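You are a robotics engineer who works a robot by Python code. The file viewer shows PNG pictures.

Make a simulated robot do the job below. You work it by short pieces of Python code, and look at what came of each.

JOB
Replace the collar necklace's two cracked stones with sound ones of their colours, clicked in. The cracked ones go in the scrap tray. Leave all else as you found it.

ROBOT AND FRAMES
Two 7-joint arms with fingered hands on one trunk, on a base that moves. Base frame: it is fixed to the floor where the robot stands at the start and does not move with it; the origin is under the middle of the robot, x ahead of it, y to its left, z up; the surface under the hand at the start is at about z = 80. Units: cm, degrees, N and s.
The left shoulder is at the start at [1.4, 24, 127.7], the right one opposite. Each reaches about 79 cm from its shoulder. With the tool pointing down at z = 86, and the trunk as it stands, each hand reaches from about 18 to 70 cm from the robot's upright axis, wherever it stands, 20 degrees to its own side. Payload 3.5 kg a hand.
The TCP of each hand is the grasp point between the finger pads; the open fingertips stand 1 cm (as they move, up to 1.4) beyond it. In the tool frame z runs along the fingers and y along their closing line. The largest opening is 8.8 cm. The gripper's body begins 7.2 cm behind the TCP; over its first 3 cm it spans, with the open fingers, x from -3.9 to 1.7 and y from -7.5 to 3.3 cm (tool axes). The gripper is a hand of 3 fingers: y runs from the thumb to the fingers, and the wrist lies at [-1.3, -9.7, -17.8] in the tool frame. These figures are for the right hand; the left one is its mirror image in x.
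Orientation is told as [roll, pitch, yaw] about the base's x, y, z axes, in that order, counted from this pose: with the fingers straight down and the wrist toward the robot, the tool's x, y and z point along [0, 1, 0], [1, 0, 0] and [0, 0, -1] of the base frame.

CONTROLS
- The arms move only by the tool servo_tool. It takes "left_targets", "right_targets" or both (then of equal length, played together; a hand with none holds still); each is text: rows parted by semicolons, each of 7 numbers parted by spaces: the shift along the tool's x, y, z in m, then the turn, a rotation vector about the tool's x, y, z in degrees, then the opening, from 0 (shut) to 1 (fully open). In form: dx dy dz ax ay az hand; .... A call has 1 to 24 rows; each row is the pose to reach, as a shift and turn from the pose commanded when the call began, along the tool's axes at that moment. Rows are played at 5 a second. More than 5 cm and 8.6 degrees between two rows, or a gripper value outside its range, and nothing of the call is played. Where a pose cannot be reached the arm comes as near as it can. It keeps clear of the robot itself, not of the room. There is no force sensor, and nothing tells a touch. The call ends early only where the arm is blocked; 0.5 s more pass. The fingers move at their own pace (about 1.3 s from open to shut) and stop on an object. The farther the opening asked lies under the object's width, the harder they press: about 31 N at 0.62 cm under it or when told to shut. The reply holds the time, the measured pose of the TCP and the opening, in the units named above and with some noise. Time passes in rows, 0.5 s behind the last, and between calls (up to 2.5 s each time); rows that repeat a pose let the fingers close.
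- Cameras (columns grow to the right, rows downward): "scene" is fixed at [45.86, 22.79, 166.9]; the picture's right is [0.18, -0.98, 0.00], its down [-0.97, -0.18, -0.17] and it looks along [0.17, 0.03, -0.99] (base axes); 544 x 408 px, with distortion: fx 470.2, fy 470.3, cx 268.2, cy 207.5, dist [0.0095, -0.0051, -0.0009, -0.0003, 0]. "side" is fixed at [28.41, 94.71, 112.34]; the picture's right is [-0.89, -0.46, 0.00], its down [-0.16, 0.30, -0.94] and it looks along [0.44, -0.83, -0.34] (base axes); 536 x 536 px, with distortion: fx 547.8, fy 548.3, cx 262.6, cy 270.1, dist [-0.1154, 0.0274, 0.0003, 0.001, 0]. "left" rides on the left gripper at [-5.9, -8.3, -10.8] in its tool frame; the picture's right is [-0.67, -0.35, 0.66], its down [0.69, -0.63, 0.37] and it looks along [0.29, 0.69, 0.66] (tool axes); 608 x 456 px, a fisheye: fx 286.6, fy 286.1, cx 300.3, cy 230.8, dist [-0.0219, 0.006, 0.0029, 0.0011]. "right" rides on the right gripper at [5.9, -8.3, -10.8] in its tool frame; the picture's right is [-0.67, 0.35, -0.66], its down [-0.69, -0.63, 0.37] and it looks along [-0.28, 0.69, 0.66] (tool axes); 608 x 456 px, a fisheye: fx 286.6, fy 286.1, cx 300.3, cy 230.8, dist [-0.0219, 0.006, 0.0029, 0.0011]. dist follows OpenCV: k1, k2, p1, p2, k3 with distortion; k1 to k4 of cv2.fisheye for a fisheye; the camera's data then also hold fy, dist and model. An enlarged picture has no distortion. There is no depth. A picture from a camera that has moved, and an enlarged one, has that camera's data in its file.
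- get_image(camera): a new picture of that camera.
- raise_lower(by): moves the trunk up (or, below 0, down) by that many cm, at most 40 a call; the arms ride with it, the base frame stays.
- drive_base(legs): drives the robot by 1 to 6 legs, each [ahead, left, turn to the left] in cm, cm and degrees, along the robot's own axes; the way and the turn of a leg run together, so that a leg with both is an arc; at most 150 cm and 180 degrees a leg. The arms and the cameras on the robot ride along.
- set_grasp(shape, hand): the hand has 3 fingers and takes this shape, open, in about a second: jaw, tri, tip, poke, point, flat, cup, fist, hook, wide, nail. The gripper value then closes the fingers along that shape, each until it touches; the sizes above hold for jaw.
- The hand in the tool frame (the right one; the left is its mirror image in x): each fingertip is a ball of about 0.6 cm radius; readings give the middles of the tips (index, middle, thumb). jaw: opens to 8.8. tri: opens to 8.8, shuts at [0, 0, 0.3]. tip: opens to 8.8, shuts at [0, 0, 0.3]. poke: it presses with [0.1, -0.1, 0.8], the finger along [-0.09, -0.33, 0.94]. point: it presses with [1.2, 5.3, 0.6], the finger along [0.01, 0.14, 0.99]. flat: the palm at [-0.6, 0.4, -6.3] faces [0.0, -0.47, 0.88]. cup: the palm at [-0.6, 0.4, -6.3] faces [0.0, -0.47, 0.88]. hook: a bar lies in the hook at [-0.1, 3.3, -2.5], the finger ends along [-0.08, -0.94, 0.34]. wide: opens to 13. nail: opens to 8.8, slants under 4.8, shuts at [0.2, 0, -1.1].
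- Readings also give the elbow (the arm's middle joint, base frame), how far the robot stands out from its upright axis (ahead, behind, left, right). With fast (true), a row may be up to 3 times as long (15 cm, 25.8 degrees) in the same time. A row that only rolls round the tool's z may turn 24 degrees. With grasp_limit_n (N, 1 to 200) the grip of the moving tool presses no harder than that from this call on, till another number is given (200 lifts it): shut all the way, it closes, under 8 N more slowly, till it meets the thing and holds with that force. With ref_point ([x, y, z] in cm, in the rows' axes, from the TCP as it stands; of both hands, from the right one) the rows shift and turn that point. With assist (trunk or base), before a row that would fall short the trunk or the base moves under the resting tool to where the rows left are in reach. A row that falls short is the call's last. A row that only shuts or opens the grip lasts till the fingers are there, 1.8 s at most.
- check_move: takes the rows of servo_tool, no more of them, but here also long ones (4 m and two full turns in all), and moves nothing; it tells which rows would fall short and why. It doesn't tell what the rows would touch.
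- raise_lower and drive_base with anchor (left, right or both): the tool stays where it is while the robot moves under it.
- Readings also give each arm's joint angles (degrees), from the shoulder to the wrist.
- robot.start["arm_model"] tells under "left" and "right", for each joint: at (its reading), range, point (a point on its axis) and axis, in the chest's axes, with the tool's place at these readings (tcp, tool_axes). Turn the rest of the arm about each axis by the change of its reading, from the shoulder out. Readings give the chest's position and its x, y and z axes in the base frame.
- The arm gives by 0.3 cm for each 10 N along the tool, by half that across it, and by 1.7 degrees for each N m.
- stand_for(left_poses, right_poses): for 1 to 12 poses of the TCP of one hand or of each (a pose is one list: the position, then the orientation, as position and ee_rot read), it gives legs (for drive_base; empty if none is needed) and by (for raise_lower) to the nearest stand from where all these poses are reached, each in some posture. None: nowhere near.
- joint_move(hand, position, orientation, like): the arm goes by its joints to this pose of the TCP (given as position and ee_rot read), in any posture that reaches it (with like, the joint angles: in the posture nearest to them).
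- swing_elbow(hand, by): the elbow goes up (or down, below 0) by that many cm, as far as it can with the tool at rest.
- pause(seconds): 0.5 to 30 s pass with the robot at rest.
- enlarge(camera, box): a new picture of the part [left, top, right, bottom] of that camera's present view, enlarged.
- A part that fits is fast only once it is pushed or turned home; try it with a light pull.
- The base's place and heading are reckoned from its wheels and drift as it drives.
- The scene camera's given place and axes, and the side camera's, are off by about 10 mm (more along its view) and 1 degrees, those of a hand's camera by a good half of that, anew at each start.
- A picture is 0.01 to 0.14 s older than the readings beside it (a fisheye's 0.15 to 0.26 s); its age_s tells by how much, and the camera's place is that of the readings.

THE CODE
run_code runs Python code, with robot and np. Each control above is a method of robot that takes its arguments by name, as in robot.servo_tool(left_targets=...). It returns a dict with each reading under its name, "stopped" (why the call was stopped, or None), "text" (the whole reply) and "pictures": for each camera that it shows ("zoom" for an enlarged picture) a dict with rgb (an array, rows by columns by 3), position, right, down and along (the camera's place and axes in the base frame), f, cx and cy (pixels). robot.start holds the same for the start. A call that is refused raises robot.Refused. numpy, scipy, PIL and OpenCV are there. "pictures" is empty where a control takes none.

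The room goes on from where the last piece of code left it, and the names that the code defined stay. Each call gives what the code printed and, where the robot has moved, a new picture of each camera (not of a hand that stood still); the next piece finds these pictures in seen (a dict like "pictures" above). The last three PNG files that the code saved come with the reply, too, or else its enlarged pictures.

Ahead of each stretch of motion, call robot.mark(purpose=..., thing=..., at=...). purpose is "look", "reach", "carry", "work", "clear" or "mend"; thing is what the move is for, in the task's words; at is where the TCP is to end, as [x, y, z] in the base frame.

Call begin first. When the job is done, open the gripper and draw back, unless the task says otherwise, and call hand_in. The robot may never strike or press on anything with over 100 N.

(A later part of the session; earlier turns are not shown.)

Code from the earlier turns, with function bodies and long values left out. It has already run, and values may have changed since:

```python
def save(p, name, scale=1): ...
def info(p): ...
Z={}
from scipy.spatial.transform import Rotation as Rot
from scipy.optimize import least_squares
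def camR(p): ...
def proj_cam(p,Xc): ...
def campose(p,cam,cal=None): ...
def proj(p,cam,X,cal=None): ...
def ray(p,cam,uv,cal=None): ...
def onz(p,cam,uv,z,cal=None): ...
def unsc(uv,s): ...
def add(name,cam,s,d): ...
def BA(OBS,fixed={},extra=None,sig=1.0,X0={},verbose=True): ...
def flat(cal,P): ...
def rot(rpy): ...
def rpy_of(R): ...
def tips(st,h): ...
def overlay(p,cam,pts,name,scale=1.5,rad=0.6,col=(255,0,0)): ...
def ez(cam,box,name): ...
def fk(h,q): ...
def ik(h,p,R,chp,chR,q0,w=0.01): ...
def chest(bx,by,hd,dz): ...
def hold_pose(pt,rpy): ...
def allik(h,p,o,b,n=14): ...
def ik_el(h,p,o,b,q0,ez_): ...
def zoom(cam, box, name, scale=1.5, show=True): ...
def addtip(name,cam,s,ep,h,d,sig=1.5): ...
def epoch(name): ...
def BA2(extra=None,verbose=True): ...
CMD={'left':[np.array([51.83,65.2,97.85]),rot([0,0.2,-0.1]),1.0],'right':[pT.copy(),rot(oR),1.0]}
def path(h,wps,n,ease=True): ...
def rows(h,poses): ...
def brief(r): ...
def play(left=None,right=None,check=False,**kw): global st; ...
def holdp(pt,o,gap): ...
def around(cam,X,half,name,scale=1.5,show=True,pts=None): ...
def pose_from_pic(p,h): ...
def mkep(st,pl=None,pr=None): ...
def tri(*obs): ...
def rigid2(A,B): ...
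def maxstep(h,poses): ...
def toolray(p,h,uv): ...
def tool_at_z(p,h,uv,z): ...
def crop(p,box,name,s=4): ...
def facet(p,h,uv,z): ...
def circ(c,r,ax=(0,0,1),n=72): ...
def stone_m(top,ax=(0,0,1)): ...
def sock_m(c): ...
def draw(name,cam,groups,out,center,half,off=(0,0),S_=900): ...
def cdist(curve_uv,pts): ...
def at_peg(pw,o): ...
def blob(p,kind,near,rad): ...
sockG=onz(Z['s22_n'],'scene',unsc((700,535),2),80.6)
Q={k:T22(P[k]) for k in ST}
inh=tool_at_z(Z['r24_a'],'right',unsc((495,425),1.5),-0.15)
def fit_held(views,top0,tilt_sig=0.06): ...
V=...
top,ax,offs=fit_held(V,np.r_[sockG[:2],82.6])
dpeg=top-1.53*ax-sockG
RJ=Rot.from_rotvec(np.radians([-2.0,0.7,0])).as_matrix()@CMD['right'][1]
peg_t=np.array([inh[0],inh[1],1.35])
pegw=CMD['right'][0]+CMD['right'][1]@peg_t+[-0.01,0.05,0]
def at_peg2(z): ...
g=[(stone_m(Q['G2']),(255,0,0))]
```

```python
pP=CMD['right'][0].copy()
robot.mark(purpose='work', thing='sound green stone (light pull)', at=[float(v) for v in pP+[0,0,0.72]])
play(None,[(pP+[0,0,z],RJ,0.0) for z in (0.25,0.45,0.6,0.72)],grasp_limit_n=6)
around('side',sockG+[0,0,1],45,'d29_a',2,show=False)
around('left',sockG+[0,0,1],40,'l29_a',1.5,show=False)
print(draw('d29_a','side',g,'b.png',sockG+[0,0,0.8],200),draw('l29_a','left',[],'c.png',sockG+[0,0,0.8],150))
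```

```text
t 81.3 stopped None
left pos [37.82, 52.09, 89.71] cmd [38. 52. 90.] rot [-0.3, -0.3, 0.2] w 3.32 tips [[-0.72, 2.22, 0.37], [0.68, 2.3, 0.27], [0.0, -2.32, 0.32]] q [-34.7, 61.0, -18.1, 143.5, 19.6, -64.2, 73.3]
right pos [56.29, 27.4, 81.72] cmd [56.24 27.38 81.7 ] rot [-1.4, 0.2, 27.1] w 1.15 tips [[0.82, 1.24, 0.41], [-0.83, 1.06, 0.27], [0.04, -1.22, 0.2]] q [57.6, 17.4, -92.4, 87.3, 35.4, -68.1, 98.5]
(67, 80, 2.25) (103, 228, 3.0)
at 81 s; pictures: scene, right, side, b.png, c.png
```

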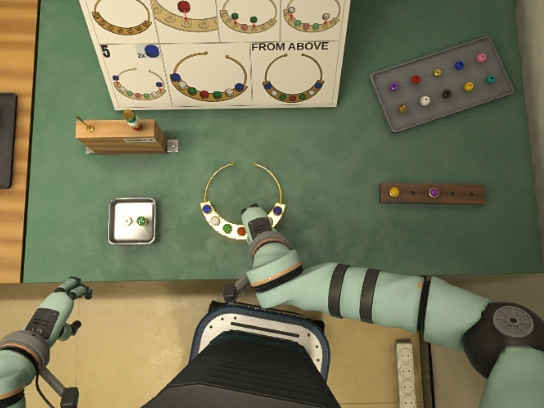

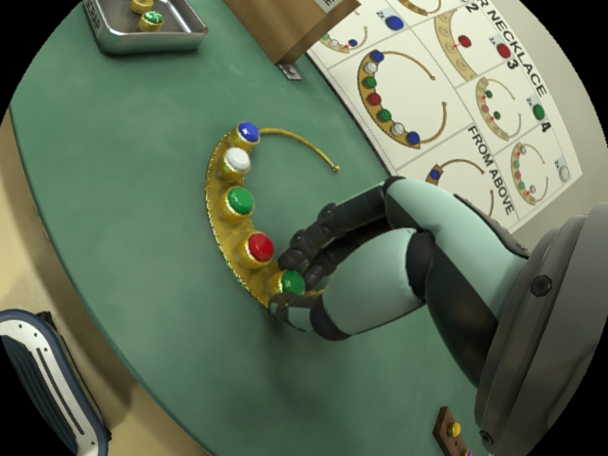

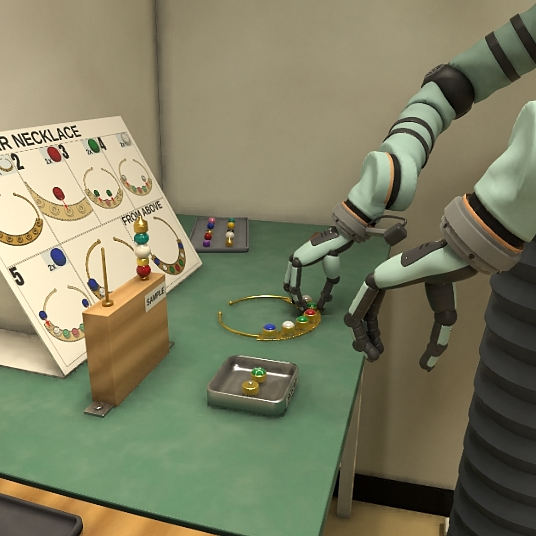

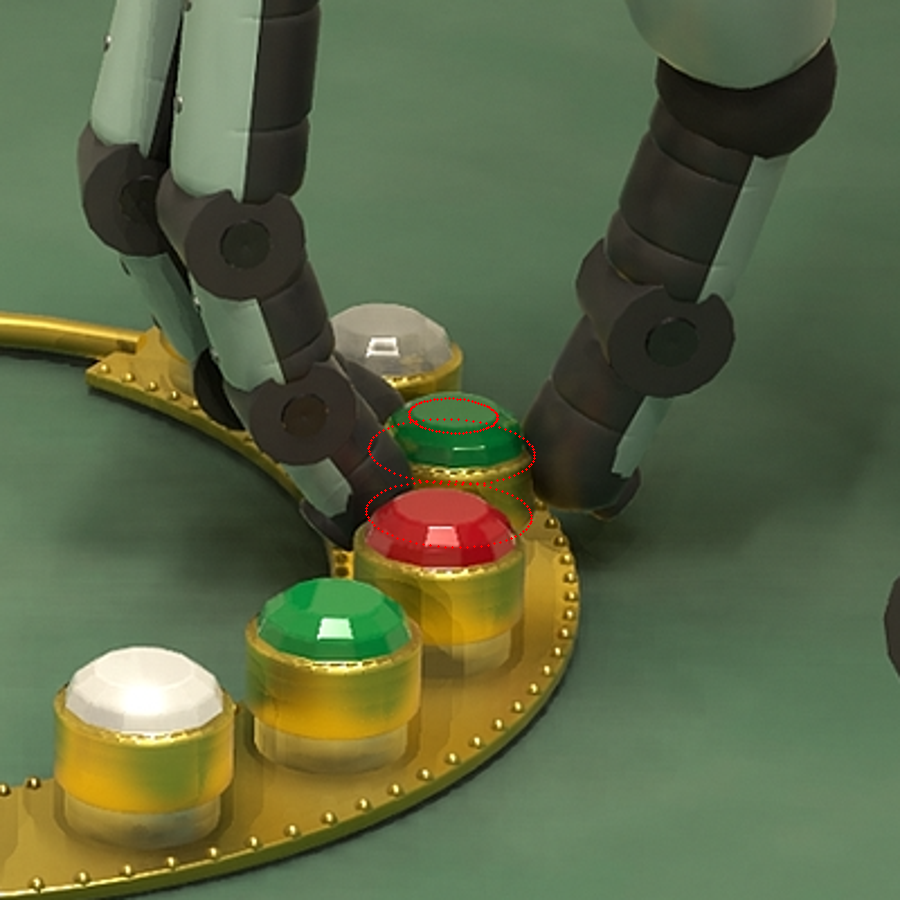

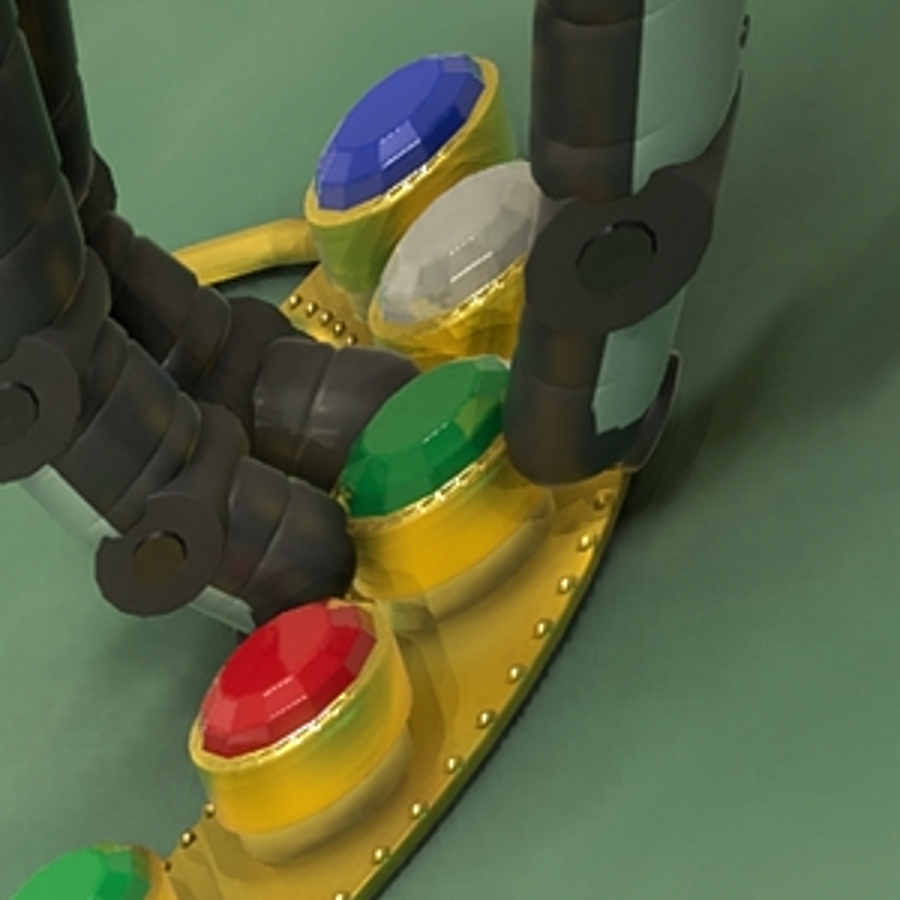

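```python
robot.mark(purpose='work', thing='sound green stone (light pull)', at=[float(v) for v in pP+[0,0,1.0]])
play(None,[(pP+[0,0,z],RJ,0.0) for z in (0.86,1.0)])
around('side',sockG+[0,0,1],45,'d30_a',2,show=False)
around('left',sockG+[0,0,1],40,'l30_a',1.5,show=False)
print(draw('d30_a','side',g,'b.png',sockG+[0,0,0.8],200),draw('l30_a','left',[],'c.png',sockG+[0,0,0.8],150))
```

```text
t 82.2 stopped None
left pos [37.83, 52.09, 89.7] cmd [38. 52. 90.] rot [-0.3, -0.3, 0.2] w 3.32 tips [[-0.72, 2.22, 0.37], [0.68, 2.3, 0.27], [0.0, -2.32, 0.32]] q [-34.7, 60.9, -18.1, 143.4, 19.6, -64.2, 73.3]
right pos [56.28, 27.55, 82.01] cmd [56.24 27.38 81.98] rot [-1.4, 0.2, 27.1] w 1.15 tips [[0.82, 1.24, 0.41], [-0.83, 1.06, 0.27], [0.04, -1.22, 0.2]] q [57.8, 17.6, -92.2, 87.7, 35.7, -68.5, 98.6]
(67, 80, 2.25) (103, 228, 3.0)
at 82 s; pictures: scene, side, b.png, c.png
```

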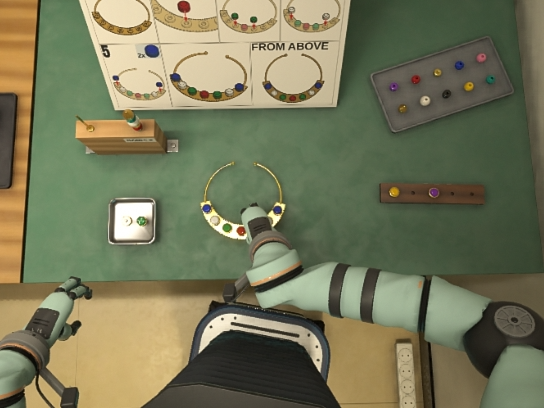

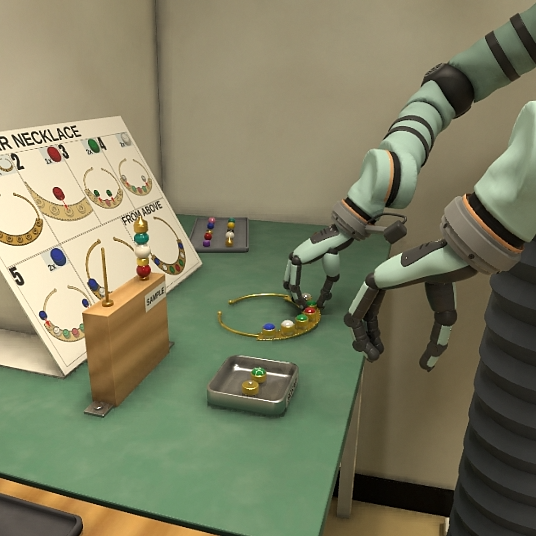

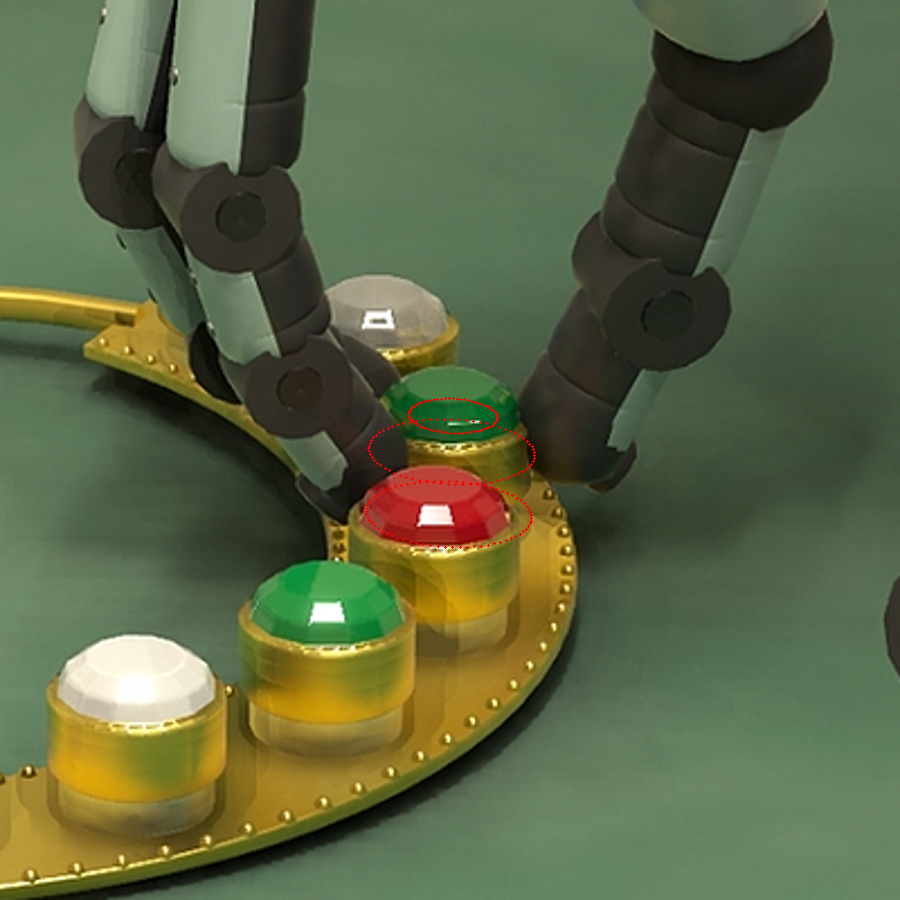

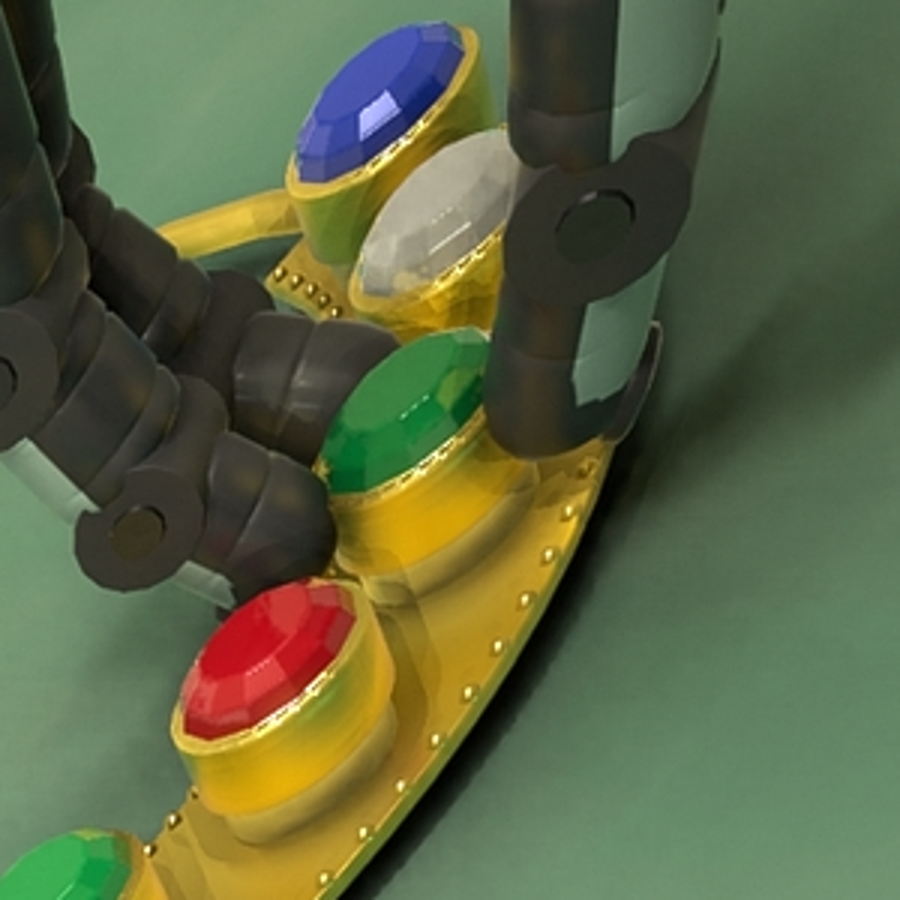

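```python
pD=pP+[0,0,0.55]; pE=np.array([47,6,95.])
robot.mark(purpose='clear', thing='collar necklace', at=[float(v) for v in pE])
r=play(None,[(pP+[0,0,0.75],RJ,0.0),(pD,RJ,0.0),(pD,RJ,0.34)])
if r['right_width']>2.4:
    Rr_=path('right',[(pD+[0,0,3.2],RJ,0.36),([52.5,18,91],[0,0,22],0.7),(pE,[0,0,18],1.0)],13)
    print(maxstep('right',Rr_))
    play(None,Rr_)
    zoom('scene',[95,150,300,260],'s31',2)
    zoom('side',[245,270,335,360],'d31',2)
    zoom('left',[345,10,465,115],'l31',1.5)
```

```text
t 83.9 stopped None
left pos [37.82, 52.09, 89.7] cmd [38. 52. 90.] rot [-0.3, -0.3, 0.2] w 3.32 tips [[-0.72, 2.22, 0.37], [0.68, 2.3, 0.27], [0.0, -2.32, 0.32]] q [-34.7, 60.9, -18.1, 143.4, 19.6, -64.2, 73.3]
right pos [56.15, 27.45, 81.68] cmd [56.24 27.38 81.53] rot [-1.6, 0.1, 27.0] w 2.8 tips [[0.71, 2.03, 0.24], [-0.7, 2.07, 0.29], [0.1, -2.08, 0.32]] q [57.4, 17.3, -92.3, 87.0, 35.1, -67.9, 98.4]
(np.float64(3.810681378436468), np.float64(1.8353191193155158))
t 87.6 stopped None
left pos [37.75, 52.12, 89.9] cmd [38. 52. 90.] rot [-0.4, -0.3, 0.1] w 3.32 tips [[-0.72, 2.22, 0.37], [0.68, 2.3, 0.27], [0.0, -2.32, 0.32]] q [-34.7, 60.9, -18.1, 143.3, 19.6, -64.0, 73.3]
right pos [47.05, 5.85, 95.01] cmd [47.  6. 95.] rot [-0.3, -0.1, 18.2] w 8.26 tips [[0.71, 4.87, 0.13], [-0.73, 5.05, 0.26], [-0.01, -5.04, 0.11]] q [53.9, 66.6, -89.6, 143.4, 36.8, -82.7, 110.8]
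at 88 s; pictures: scene, right, side, s31.png, d31.png, l31.png
```

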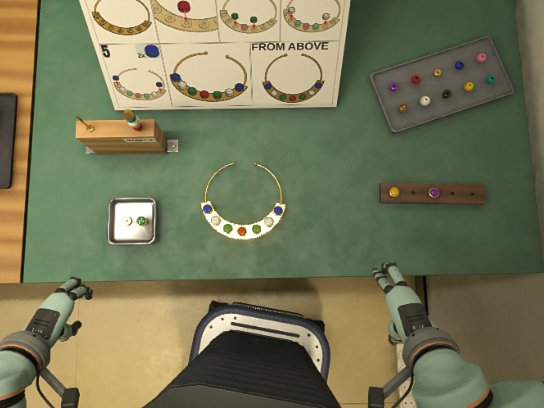

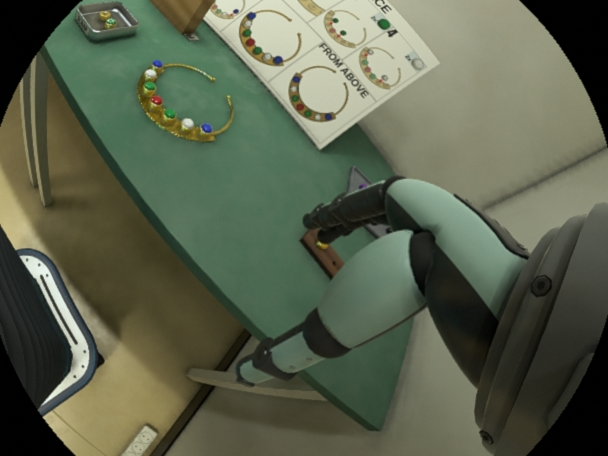

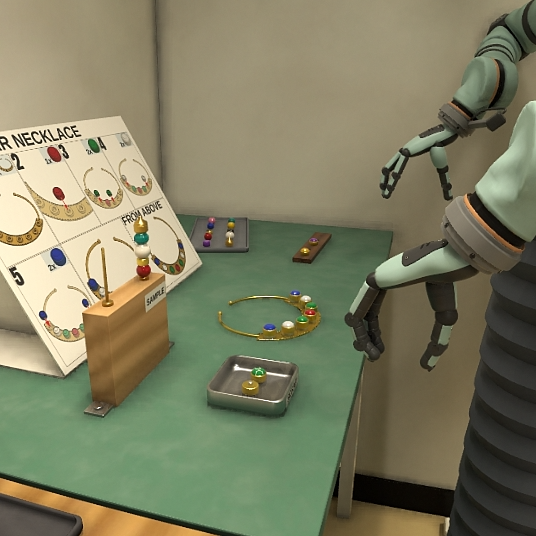

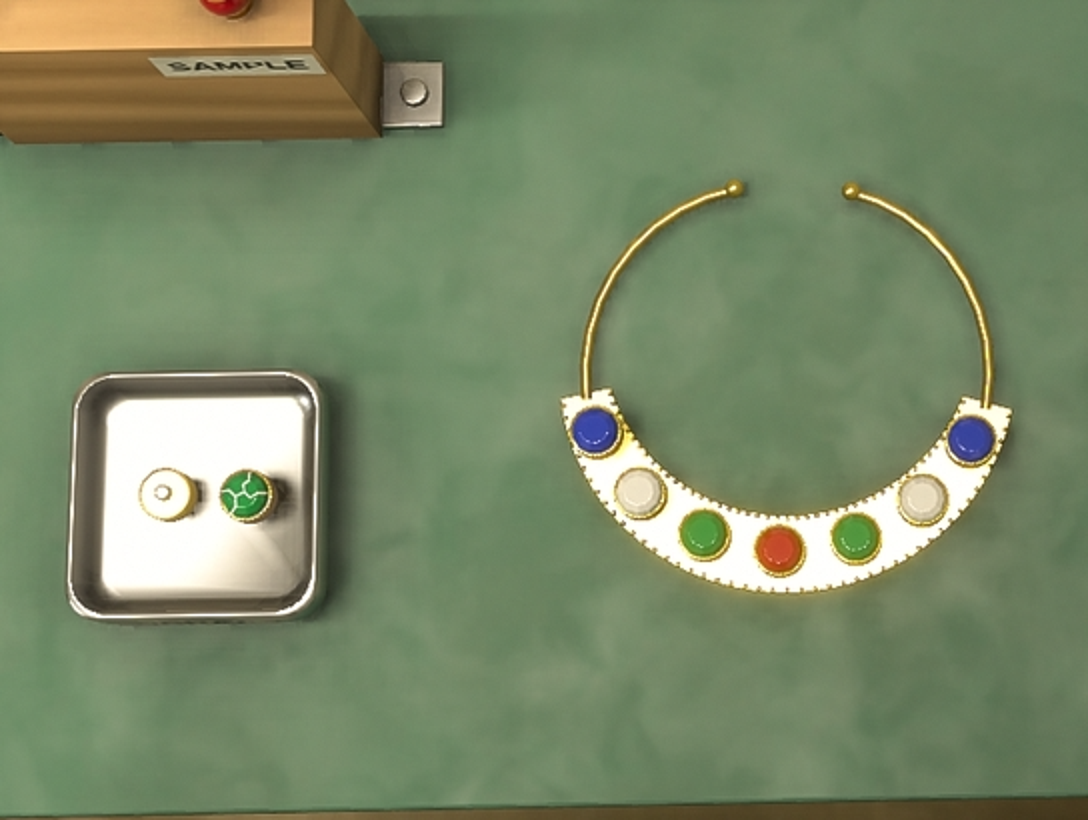

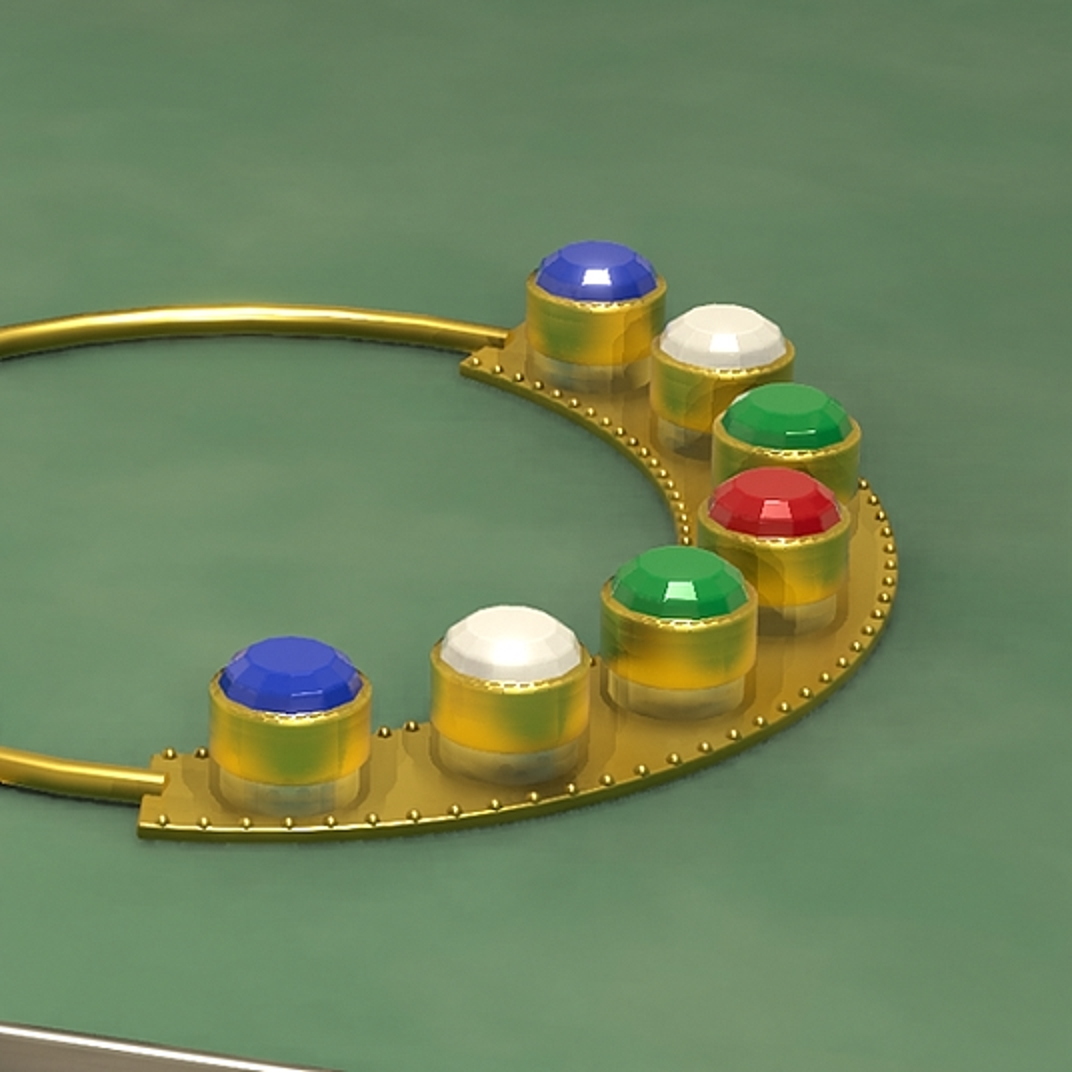

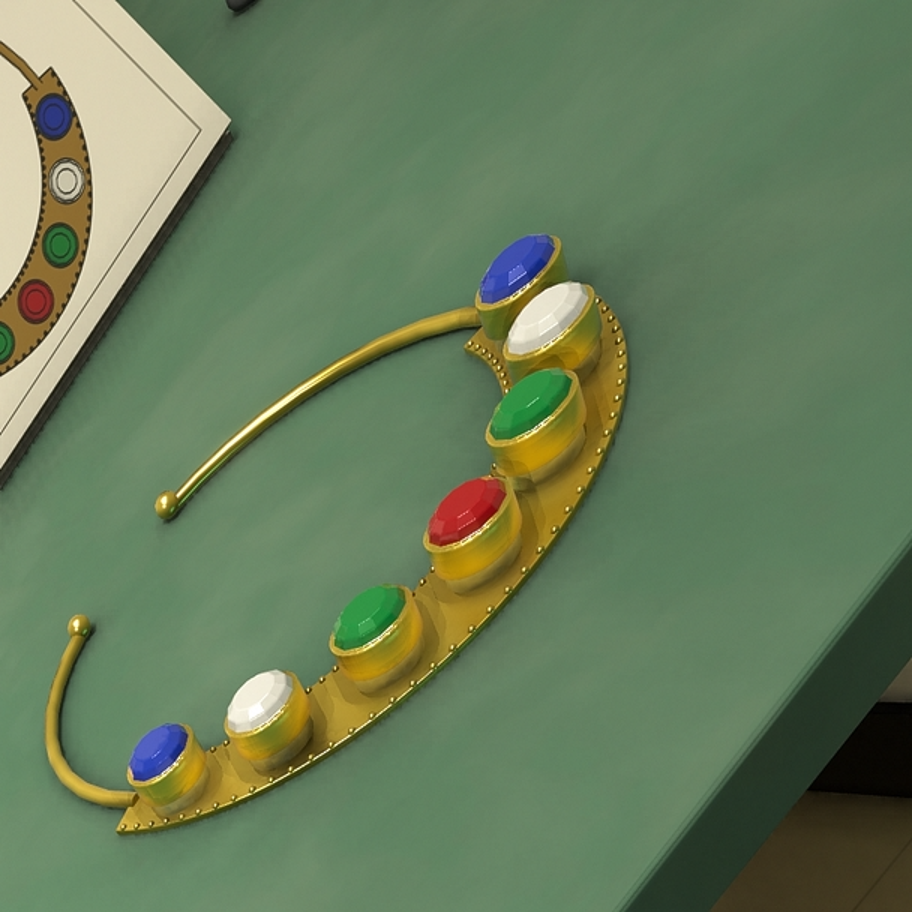

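Request:
hand_in()

```text
Handed in.
```

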